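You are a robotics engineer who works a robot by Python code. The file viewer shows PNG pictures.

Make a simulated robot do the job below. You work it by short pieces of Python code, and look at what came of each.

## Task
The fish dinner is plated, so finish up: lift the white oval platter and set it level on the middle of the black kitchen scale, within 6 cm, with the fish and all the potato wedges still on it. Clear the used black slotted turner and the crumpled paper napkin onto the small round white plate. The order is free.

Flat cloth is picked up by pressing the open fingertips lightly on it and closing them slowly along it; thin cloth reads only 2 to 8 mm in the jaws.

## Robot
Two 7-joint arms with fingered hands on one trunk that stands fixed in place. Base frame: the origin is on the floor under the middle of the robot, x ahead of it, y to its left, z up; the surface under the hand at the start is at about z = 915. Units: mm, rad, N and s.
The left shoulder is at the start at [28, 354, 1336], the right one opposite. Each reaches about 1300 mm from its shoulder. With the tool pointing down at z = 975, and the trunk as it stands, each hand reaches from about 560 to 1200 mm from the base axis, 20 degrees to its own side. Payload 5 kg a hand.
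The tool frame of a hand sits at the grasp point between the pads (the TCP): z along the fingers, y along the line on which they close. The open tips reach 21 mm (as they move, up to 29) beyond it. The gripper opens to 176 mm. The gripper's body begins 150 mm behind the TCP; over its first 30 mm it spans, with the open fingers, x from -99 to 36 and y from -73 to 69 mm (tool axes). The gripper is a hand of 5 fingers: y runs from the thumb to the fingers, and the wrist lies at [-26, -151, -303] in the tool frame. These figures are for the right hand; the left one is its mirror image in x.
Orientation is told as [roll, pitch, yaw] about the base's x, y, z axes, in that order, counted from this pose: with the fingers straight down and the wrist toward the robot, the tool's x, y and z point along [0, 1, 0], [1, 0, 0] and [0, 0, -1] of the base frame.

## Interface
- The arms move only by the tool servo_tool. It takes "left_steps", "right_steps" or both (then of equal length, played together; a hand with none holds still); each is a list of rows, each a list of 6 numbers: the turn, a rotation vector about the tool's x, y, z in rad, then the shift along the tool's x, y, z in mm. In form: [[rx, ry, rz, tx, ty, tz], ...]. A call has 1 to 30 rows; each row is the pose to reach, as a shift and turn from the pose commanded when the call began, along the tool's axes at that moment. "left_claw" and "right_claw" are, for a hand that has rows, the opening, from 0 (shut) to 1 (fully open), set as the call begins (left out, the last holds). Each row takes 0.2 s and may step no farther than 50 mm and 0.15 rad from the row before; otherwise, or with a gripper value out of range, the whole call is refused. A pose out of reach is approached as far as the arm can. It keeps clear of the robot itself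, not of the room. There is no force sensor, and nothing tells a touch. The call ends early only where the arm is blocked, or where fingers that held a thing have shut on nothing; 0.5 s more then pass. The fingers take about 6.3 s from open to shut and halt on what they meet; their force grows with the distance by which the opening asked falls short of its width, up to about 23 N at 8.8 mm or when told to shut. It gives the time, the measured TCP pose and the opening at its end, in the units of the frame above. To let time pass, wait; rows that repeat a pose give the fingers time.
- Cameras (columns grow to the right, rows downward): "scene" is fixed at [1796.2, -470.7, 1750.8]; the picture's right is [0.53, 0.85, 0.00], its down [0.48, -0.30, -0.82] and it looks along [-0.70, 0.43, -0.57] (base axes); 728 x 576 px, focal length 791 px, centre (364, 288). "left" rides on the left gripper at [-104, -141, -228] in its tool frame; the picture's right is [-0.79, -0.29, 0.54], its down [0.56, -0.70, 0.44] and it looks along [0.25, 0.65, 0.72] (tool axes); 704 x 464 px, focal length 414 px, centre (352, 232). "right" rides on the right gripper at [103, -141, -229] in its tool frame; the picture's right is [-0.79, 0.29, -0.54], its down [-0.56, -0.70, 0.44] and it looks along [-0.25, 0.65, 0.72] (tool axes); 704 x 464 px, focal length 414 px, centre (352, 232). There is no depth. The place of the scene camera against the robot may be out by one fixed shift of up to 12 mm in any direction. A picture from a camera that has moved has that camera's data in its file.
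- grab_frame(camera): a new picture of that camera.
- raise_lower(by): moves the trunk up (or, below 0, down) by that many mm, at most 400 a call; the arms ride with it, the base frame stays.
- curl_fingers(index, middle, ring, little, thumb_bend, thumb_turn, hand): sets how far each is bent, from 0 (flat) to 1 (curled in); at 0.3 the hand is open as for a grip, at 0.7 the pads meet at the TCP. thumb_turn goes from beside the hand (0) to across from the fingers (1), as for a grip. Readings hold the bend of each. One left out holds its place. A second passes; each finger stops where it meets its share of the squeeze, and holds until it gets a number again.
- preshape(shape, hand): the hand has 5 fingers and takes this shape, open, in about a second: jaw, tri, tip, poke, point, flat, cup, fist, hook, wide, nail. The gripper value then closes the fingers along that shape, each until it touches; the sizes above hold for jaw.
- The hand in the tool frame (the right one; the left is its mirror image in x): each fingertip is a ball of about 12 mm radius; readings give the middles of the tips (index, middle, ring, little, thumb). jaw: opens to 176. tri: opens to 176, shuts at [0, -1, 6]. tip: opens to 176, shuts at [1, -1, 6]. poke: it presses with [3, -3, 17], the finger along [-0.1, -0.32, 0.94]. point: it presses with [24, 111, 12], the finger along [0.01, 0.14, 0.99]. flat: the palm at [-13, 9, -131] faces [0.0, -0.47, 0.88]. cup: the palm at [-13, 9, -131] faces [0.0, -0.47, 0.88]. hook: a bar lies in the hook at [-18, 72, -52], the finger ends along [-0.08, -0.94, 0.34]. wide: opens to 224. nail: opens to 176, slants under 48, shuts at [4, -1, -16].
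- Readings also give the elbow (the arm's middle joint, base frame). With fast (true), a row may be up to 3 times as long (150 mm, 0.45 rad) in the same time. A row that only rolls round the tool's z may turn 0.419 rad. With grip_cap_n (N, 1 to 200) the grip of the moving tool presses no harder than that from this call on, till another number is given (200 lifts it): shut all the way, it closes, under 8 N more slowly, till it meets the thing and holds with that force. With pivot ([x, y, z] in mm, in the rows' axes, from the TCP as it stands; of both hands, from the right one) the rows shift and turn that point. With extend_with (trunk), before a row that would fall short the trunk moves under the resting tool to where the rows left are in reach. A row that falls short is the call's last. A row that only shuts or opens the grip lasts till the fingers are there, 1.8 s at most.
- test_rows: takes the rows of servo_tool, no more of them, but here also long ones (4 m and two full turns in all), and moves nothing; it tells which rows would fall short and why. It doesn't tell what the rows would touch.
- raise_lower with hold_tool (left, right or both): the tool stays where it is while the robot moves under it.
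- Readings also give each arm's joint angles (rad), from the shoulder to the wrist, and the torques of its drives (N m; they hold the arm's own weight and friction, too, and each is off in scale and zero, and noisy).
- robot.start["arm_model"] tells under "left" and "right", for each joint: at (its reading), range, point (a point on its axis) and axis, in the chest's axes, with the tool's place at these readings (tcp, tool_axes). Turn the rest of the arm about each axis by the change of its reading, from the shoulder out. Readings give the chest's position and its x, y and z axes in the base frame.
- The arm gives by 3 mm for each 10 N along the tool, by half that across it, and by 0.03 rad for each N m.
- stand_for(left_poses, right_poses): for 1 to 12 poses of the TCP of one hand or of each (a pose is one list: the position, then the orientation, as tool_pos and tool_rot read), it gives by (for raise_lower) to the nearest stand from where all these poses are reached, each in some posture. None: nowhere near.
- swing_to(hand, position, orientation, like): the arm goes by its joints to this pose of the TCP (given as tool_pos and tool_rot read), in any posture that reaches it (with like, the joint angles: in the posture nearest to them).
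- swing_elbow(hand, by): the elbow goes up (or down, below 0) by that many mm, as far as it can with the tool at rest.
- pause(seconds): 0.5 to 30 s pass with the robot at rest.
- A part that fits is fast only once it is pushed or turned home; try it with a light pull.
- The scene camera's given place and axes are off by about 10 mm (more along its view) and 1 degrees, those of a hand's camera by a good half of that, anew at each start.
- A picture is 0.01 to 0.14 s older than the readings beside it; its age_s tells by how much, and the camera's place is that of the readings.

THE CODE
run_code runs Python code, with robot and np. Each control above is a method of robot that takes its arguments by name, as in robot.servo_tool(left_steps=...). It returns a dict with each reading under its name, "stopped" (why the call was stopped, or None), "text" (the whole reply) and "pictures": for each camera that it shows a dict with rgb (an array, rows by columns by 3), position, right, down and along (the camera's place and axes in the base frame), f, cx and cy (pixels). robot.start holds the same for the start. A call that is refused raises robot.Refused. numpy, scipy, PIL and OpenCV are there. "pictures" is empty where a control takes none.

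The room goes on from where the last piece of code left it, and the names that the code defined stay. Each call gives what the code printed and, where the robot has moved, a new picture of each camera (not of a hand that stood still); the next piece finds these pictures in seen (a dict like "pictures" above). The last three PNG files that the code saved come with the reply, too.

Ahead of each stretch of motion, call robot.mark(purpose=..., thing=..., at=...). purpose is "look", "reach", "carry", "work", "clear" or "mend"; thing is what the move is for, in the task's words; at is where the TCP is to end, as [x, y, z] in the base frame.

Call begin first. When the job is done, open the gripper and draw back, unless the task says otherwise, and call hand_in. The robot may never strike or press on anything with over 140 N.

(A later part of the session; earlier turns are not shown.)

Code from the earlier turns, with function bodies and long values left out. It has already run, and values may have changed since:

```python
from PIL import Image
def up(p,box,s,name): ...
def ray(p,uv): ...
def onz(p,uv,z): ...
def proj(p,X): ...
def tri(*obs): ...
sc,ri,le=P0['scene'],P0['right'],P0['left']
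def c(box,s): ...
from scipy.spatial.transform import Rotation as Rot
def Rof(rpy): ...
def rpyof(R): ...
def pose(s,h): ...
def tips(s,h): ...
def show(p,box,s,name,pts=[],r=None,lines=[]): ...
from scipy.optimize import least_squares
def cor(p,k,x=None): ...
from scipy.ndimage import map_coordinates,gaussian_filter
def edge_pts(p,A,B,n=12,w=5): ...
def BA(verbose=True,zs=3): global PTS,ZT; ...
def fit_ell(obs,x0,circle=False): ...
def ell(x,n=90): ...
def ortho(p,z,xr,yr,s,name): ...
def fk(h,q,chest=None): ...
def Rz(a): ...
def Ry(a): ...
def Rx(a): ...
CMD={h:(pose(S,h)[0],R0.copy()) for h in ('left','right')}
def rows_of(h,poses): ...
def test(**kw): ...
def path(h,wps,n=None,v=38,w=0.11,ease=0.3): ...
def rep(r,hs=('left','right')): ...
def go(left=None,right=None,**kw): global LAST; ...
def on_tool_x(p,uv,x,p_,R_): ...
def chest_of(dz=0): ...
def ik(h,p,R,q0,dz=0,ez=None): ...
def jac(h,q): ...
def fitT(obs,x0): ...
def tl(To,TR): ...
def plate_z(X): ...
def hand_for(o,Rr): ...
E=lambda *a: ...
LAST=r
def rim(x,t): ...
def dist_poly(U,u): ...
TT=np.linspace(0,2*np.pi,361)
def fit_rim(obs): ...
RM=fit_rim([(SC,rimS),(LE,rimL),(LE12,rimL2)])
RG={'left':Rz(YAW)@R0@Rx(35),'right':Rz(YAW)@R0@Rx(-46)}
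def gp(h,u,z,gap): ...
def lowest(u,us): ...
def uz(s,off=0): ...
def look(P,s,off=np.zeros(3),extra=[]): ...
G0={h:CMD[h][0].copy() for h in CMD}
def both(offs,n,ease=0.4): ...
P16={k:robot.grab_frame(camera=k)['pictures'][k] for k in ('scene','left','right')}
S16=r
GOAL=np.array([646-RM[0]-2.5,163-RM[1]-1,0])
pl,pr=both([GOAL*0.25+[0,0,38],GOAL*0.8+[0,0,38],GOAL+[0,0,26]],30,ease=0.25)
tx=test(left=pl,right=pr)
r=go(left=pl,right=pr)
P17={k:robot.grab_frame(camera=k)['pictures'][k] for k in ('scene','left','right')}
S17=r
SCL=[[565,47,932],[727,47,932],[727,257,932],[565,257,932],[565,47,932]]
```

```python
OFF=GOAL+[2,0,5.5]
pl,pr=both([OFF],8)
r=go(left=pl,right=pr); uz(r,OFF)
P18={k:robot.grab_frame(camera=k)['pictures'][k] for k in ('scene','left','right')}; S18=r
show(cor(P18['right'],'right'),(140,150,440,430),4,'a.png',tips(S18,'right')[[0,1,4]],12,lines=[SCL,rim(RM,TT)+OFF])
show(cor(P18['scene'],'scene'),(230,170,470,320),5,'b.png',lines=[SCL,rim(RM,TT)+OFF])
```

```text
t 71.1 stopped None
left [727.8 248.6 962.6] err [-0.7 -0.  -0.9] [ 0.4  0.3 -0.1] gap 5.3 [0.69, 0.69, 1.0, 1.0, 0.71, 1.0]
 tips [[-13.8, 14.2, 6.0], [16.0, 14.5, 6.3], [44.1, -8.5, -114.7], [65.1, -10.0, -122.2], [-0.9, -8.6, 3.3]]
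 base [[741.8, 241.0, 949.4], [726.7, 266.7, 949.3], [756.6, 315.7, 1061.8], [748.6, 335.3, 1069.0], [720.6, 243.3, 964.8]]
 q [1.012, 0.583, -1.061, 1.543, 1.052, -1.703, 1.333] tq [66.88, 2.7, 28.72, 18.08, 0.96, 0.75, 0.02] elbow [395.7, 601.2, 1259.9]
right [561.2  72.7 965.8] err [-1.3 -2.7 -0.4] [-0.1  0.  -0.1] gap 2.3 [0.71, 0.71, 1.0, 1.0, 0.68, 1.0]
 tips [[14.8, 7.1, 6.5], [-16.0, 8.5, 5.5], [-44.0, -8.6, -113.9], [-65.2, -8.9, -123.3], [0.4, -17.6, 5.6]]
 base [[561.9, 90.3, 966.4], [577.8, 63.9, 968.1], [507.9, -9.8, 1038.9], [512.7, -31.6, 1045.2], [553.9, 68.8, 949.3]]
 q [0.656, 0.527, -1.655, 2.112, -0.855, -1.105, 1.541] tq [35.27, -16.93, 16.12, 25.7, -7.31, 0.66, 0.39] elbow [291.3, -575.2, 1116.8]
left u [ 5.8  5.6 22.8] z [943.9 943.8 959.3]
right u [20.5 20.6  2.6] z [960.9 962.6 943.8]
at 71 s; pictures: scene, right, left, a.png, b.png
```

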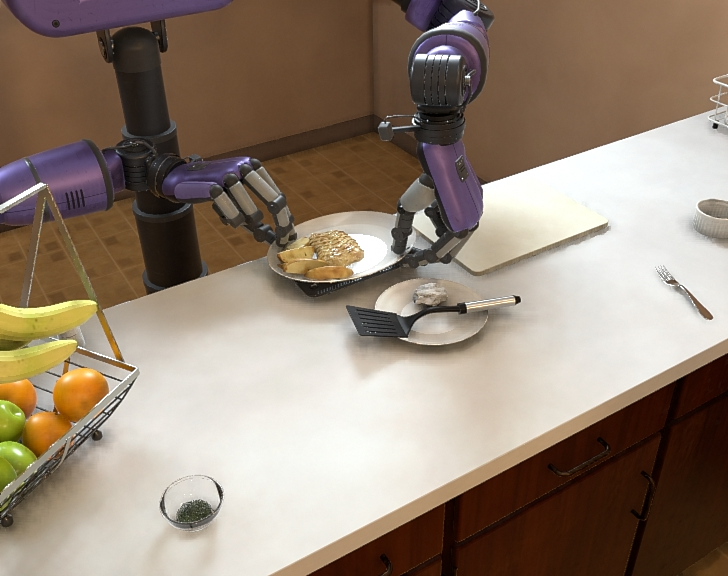

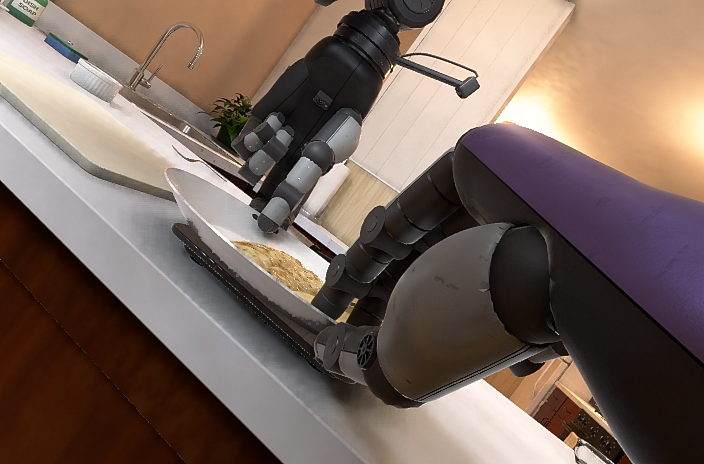

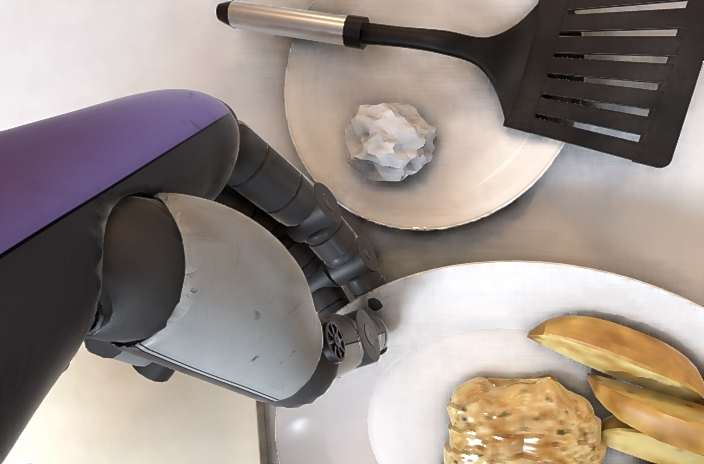

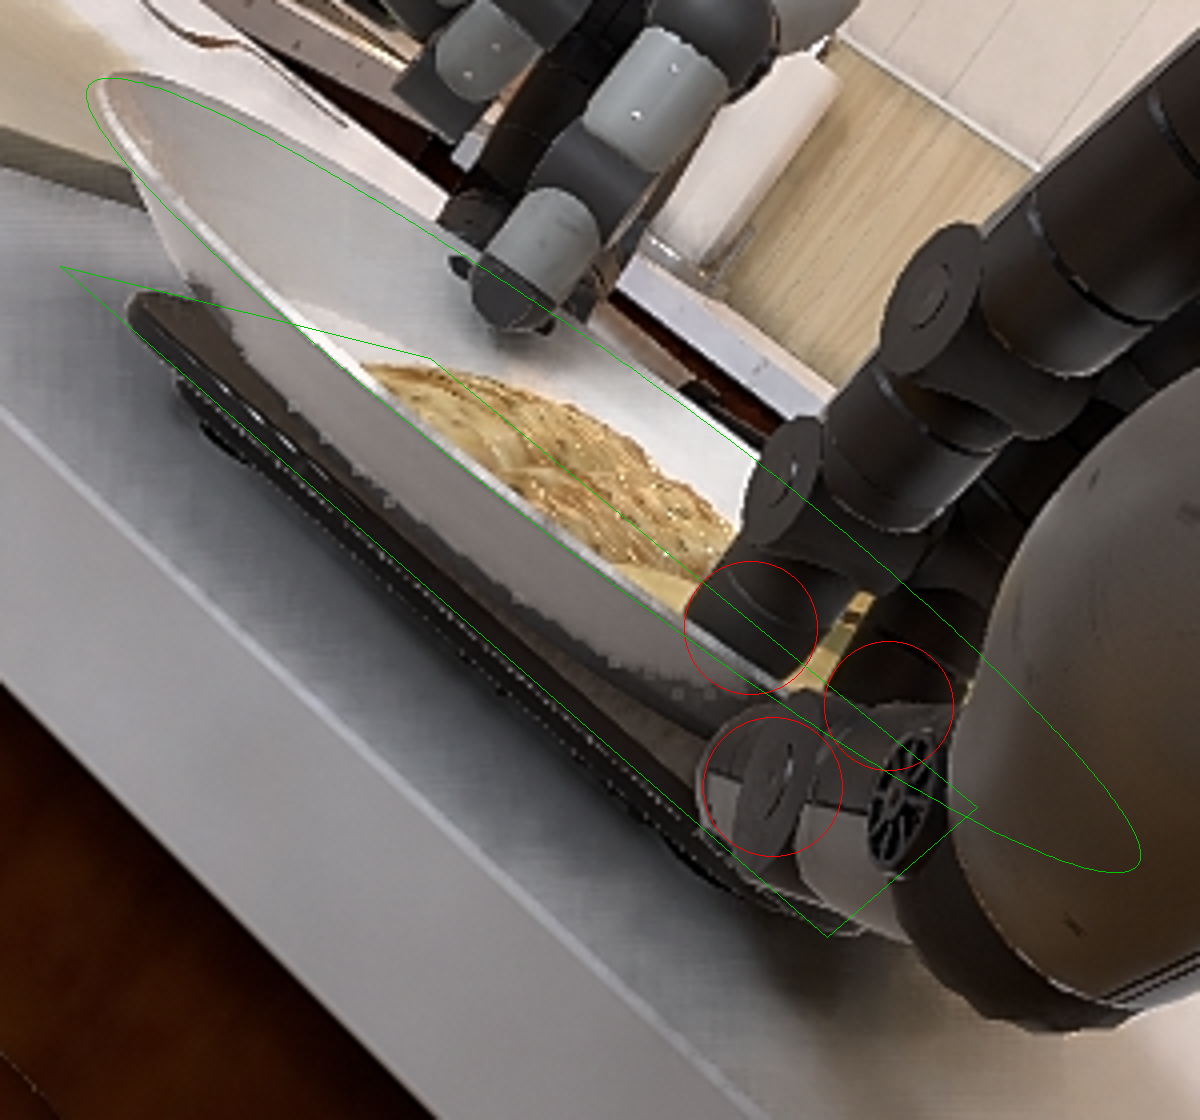

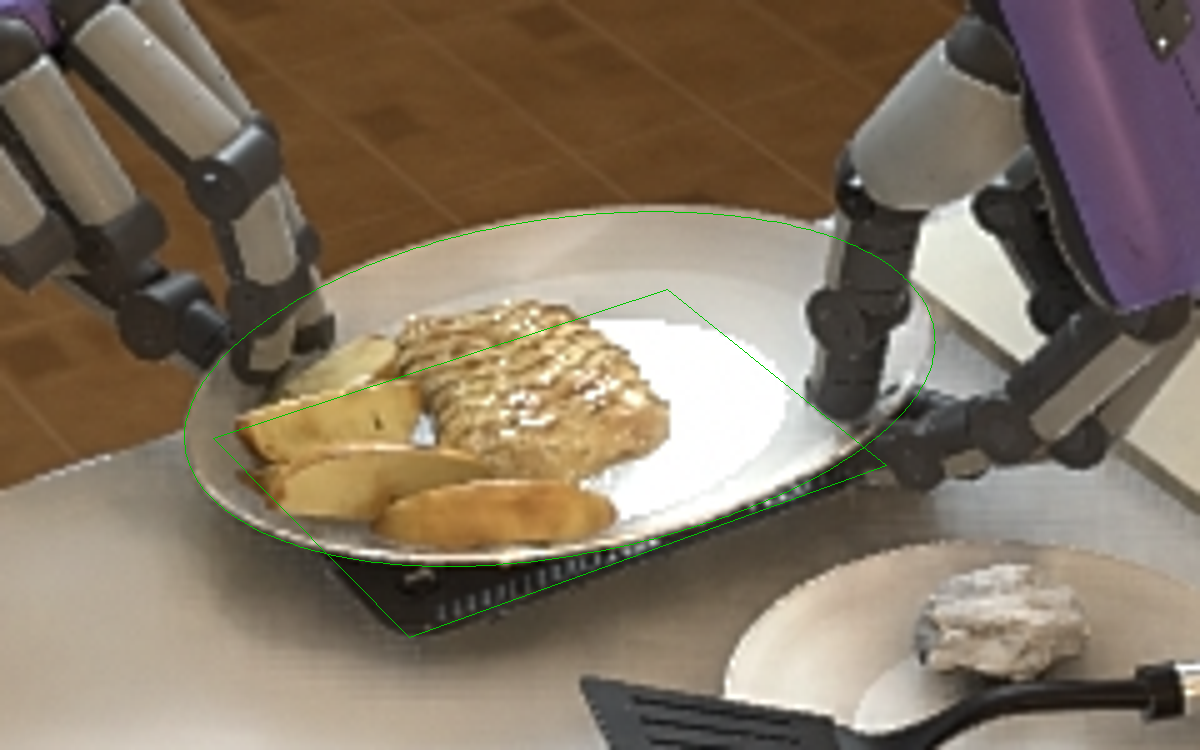

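```python
def gq(h,u,z,gap=18):
    p,R=gp(h,u,z,gap); return p+OFF+[0,0,1],R
endL=gq('left',-85,1060)[0]+[-15,45,0]; endR=gq('right',-100,1030)[0]+[15,-25,0]
robot.mark(purpose='clear',thing='white oval platter',at=endR.tolist())
way=[(-14,944.5),(-26,960),(-36,982)]
pl=[CMD['left']]*2+path('left',[gq('left',u,z) for u,z in way],n=9); pr=[CMD['right']]*2+path('right',[gq('right',u,z) for u,z in way],n=9)
tx=test(left=pl+[(endL,RG['left'])],right=pr+[(endR,RG['right'])]); print(tx); assert 'short' not in tx
r=go(left=pl,right=pr,left_claw=18/176,right_claw=18/176); uz(r,OFF)
ok=r['stopped'] is None and all(np.linalg.norm(pose(r,h)[0]-CMD[h][0])<5 for h in CMD)
if ok: r=go(left=path('left',[(endL,RG['left'])],n=8),right=path('right',[(endR,RG['right'])],n=8),left_claw=0.3,right_claw=0.3)
```

```text
every row is in reach
left fingertips at the last pose, as now bent (base frame): [[799.0, 330.0, 1070.0], [784.0, 355.0, 1070.0], [813.0, 404.0, 1182.0], [805.0, 424.0, 1191.0], [777.0, 332.0, 1087.0]]
right fingertips at the last pose, as now bent (base frame): [[490.0, 16.0, 1058.0], [506.0, -11.0, 1059.0], [437.0, -84.0, 1130.0], [442.0, -106.0, 1136.0], [483.0, -6.0, 1040.0]]
t 74.8 stopped None
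left [ 756.3  268.  1005.9] err [-3.   1.1 -0.6] [ 0.4  0.3 -0.2] gap 17.5 [0.66, 0.66, 0.95, 0.96, 0.66, 1.0]
 tips [[-14.8, 21.7, 7.0], [15.0, 21.2, 7.2], [43.5, -12.7, -96.9], [63.8, -14.8, -108.3], [0.1, -21.7, 4.7]]
 base [[775.6, 262.3, 987.6], [760.0, 287.8, 988.0], [773.6, 327.8, 1092.9], [767.5, 347.7, 1103.6], [738.7, 257.6, 1014.5]]
 q [1.072, 0.576, -1.035, 1.48, 1.079, -1.742, 1.272] tq [69.77, 6.59, 28.38, 16.18, -0.9, 0.65, 0.03] elbow [409.8, 597.3, 1281.8]
right [ 530.1   56.3 1008.7] err [-0.5 -0.1  0.4] [-0.1  0.  -0.1] gap 17.4 [0.66, 0.66, 0.95, 0.96, 0.66, 1.0]
 tips [[14.8, 21.7, 5.9], [-15.6, 19.9, 6.4], [-42.8, -12.5, -96.9], [-64.1, -14.6, -107.4], [0.8, -22.7, 4.6]]
 base [[539.2, 78.9, 1020.2], [553.9, 52.3, 1018.6], [484.4, -20.3, 1067.1], [487.5, -43.2, 1073.0], [519.0, 50.6, 989.2]]
 q [0.651, 0.567, -1.655, 2.246, -0.829, -1.166, 1.461] tq [31.12, -11.85, 13.25, 25.93, -6.89, 0.71, 0.09] elbow [285.1, -590.3, 1124.3]
left u [-34.2 -33.8  -0. ] z [ 982.1  982.5 1009. ]
right u [ -4.9  -5.9 -36.8] z [1014.7 1013.1  983.7]
t 76.8 stopped None
left [ 785.3  337.4 1084.1] err [-1.2  0.5 -0.4] [ 0.3  0.3 -0.1] gap 52.1 [0.58, 0.58, 0.95, 0.96, 0.58, 1.0]
 tips [[-14.4, 38.2, 7.3], [14.7, 38.8, 6.5], [43.5, -12.7, -96.9], [63.8, -14.8, -108.3], [0.1, -41.2, 4.9]]
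 base [[815.8, 338.9, 1056.1], [801.8, 364.4, 1056.6], [802.5, 397.4, 1170.9], [796.4, 417.3, 1181.6], [753.9, 318.8, 1103.8]]
 q [1.171, 0.634, -0.998, 1.419, 1.147, -1.805, 1.164] tq [71.34, 7.25, 27.6, 13.36, -0.79, 0.63, 0.05] elbow [417.0, 626.1, 1329.1]
right [ 489.2   -0.9 1058.1] err [-1.3  0.3  1.8] [-0.  0. -0.] gap 50.8 [0.58, 0.58, 0.95, 0.96, 0.59, 1.0]
 tips [[15.1, 38.5, 6.9], [-16.1, 39.0, 7.5], [-42.8, -12.5, -96.9], [-64.1, -14.6, -107.4], [0.2, -40.2, 4.7]]
 base [[508.8, 28.3, 1081.0], [525.4, 1.8, 1080.9], [443.6, -77.7, 1116.5], [446.7, -100.6, 1122.3], [468.0, -13.3, 1025.9]]
 q [0.651, 0.698, -1.677, 2.438, -0.84, -1.211, 1.421] tq [26.94, -4.36, 12.3, 24.43, -7.22, 0.95, -0.03] elbow [263.0, -646.8, 1152.1]
at 77 s; pictures: scene, right, left
```

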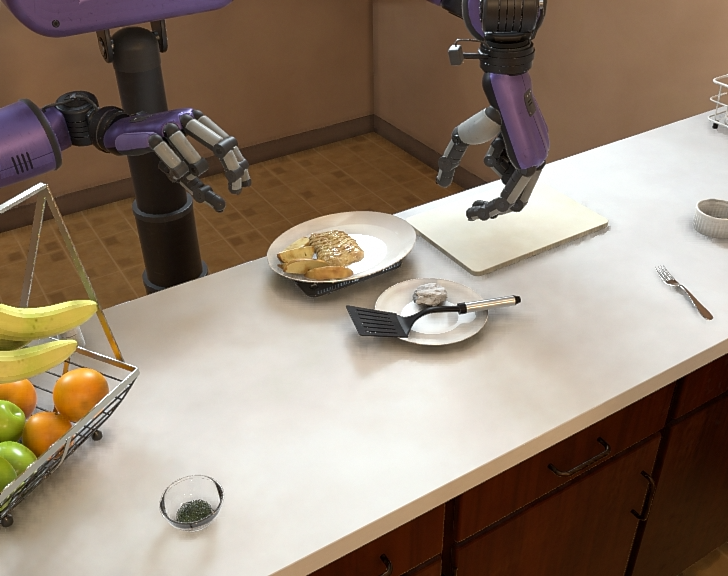

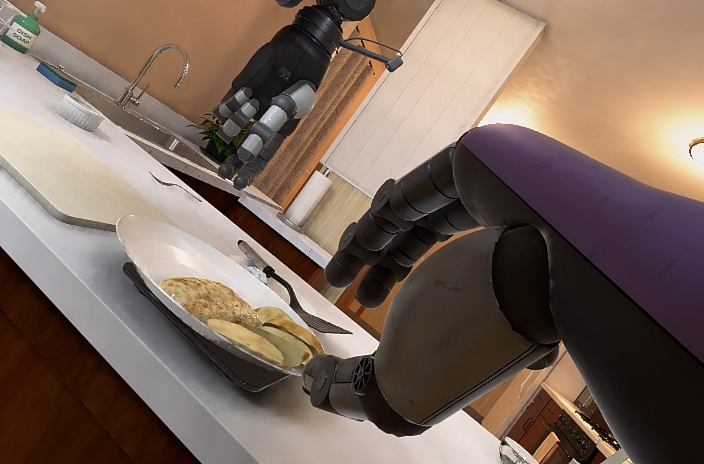

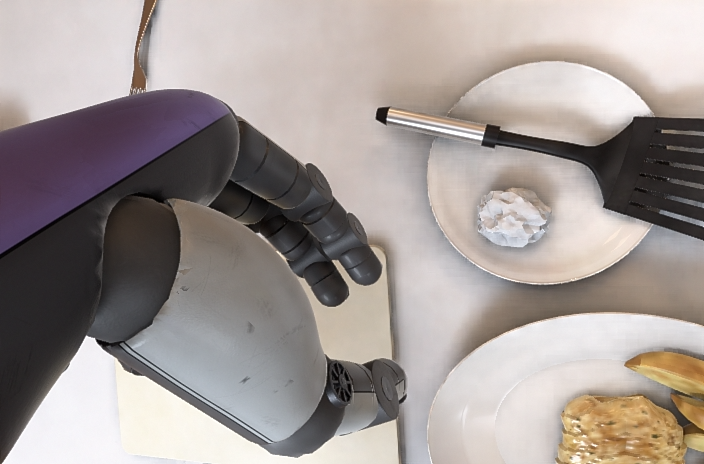

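```python
PE=dict(seen); scE,riE,leE=[cor(PE[k],k) for k in ('scene','right','left')]
RR=rim(RM,TT)-RM[:3]
obs=[(scE,[(266.5,255),(276,236),(300,221),(330,213.5),(360,211),(395,216),(416,235),(405,257),(370,275),(330,282.5),(300,281),(277,271)]),(leE,[(427.5,440),(440,390),(480,346),(540,319),(600,312),(660,315),(700,324)]),(riE,[(116.5,228),(130,215),(170,225),(220,254),(260,283),(150,281),(200,326),(250,358),(290,373)])]
def f(x):
    X=x[:3]+RR@Rot.from_euler('xyz',x[3:],degrees=True).as_matrix().T
    return [dist_poly(proj(p,X),np.array(u,float)) for p,us in obs for u in us]
res=least_squares(f,np.r_[RM[:3]+OFF,0,0,0]); print('platter pose',res.x,'rms px',np.sqrt(np.mean(res.fun**2)),'off scale middle',np.linalg.norm(res.x[:2]-[648,151]))
show(scE,(240,190,540,360),4.2,'a.png',lines=[SCL])
show(riE,(100,200,370,410),4,'b.png')
D=np.abs(gaussian_filter(PE['scene']['rgb'].astype(float)-sc['rgb'],(1,1,0))).max(2)
Image.fromarray(np.clip(D*3,0,255).astype(np.uint8)).save('c.png')
```

```text
platter pose [644.7 161.3 963.3   0.2   0.4  -1.1] rms px 1.2420783514267015 off scale middle 10.866409270201013
at 77 s; pictures: a.png, b.png, c.png
```

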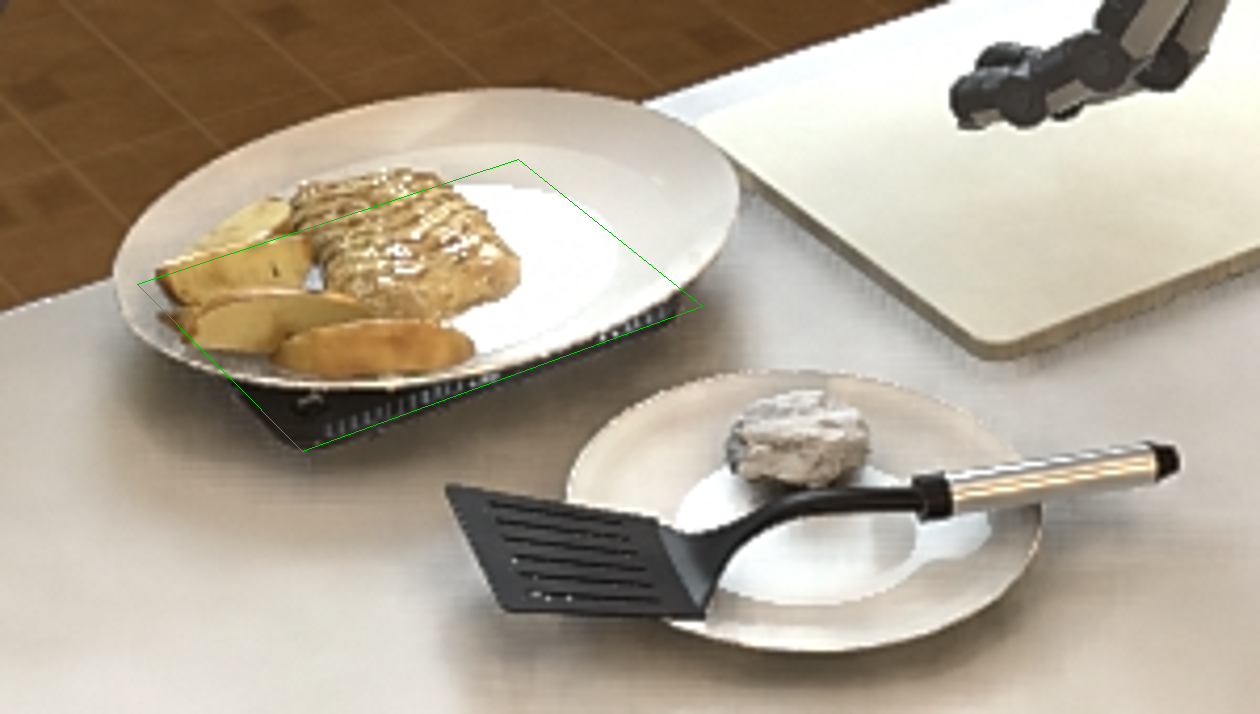

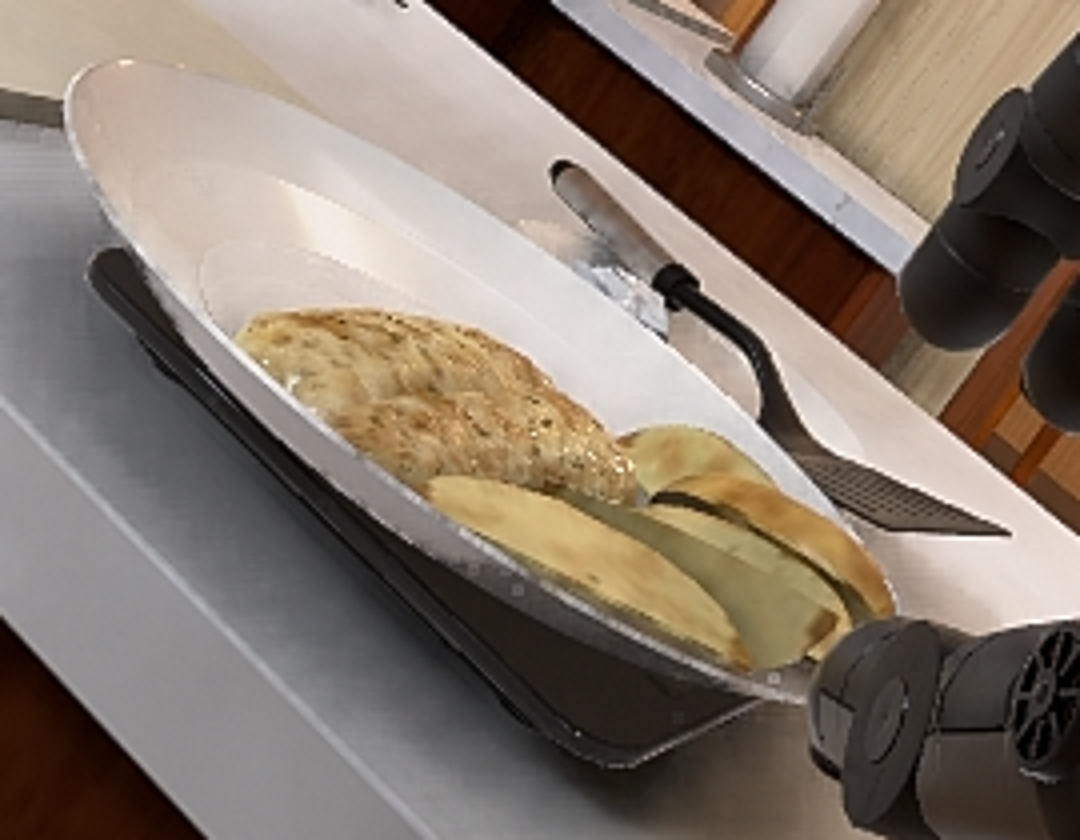

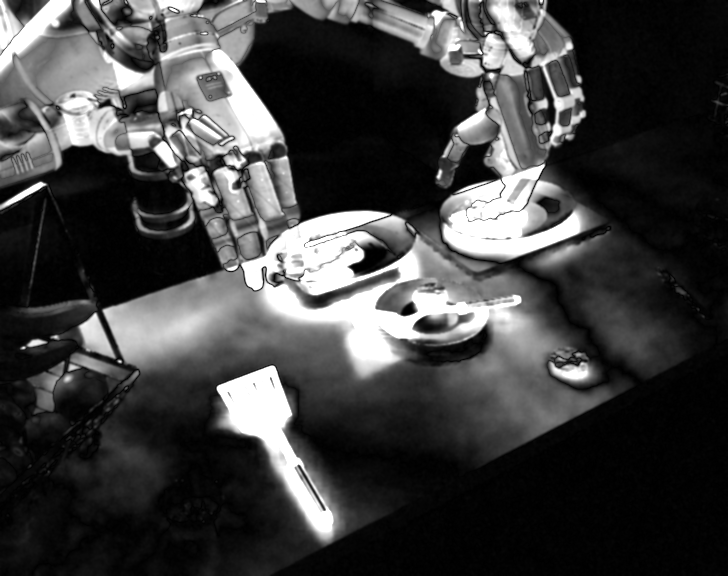

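Request:
hand_in()

```text
Handed in.
```

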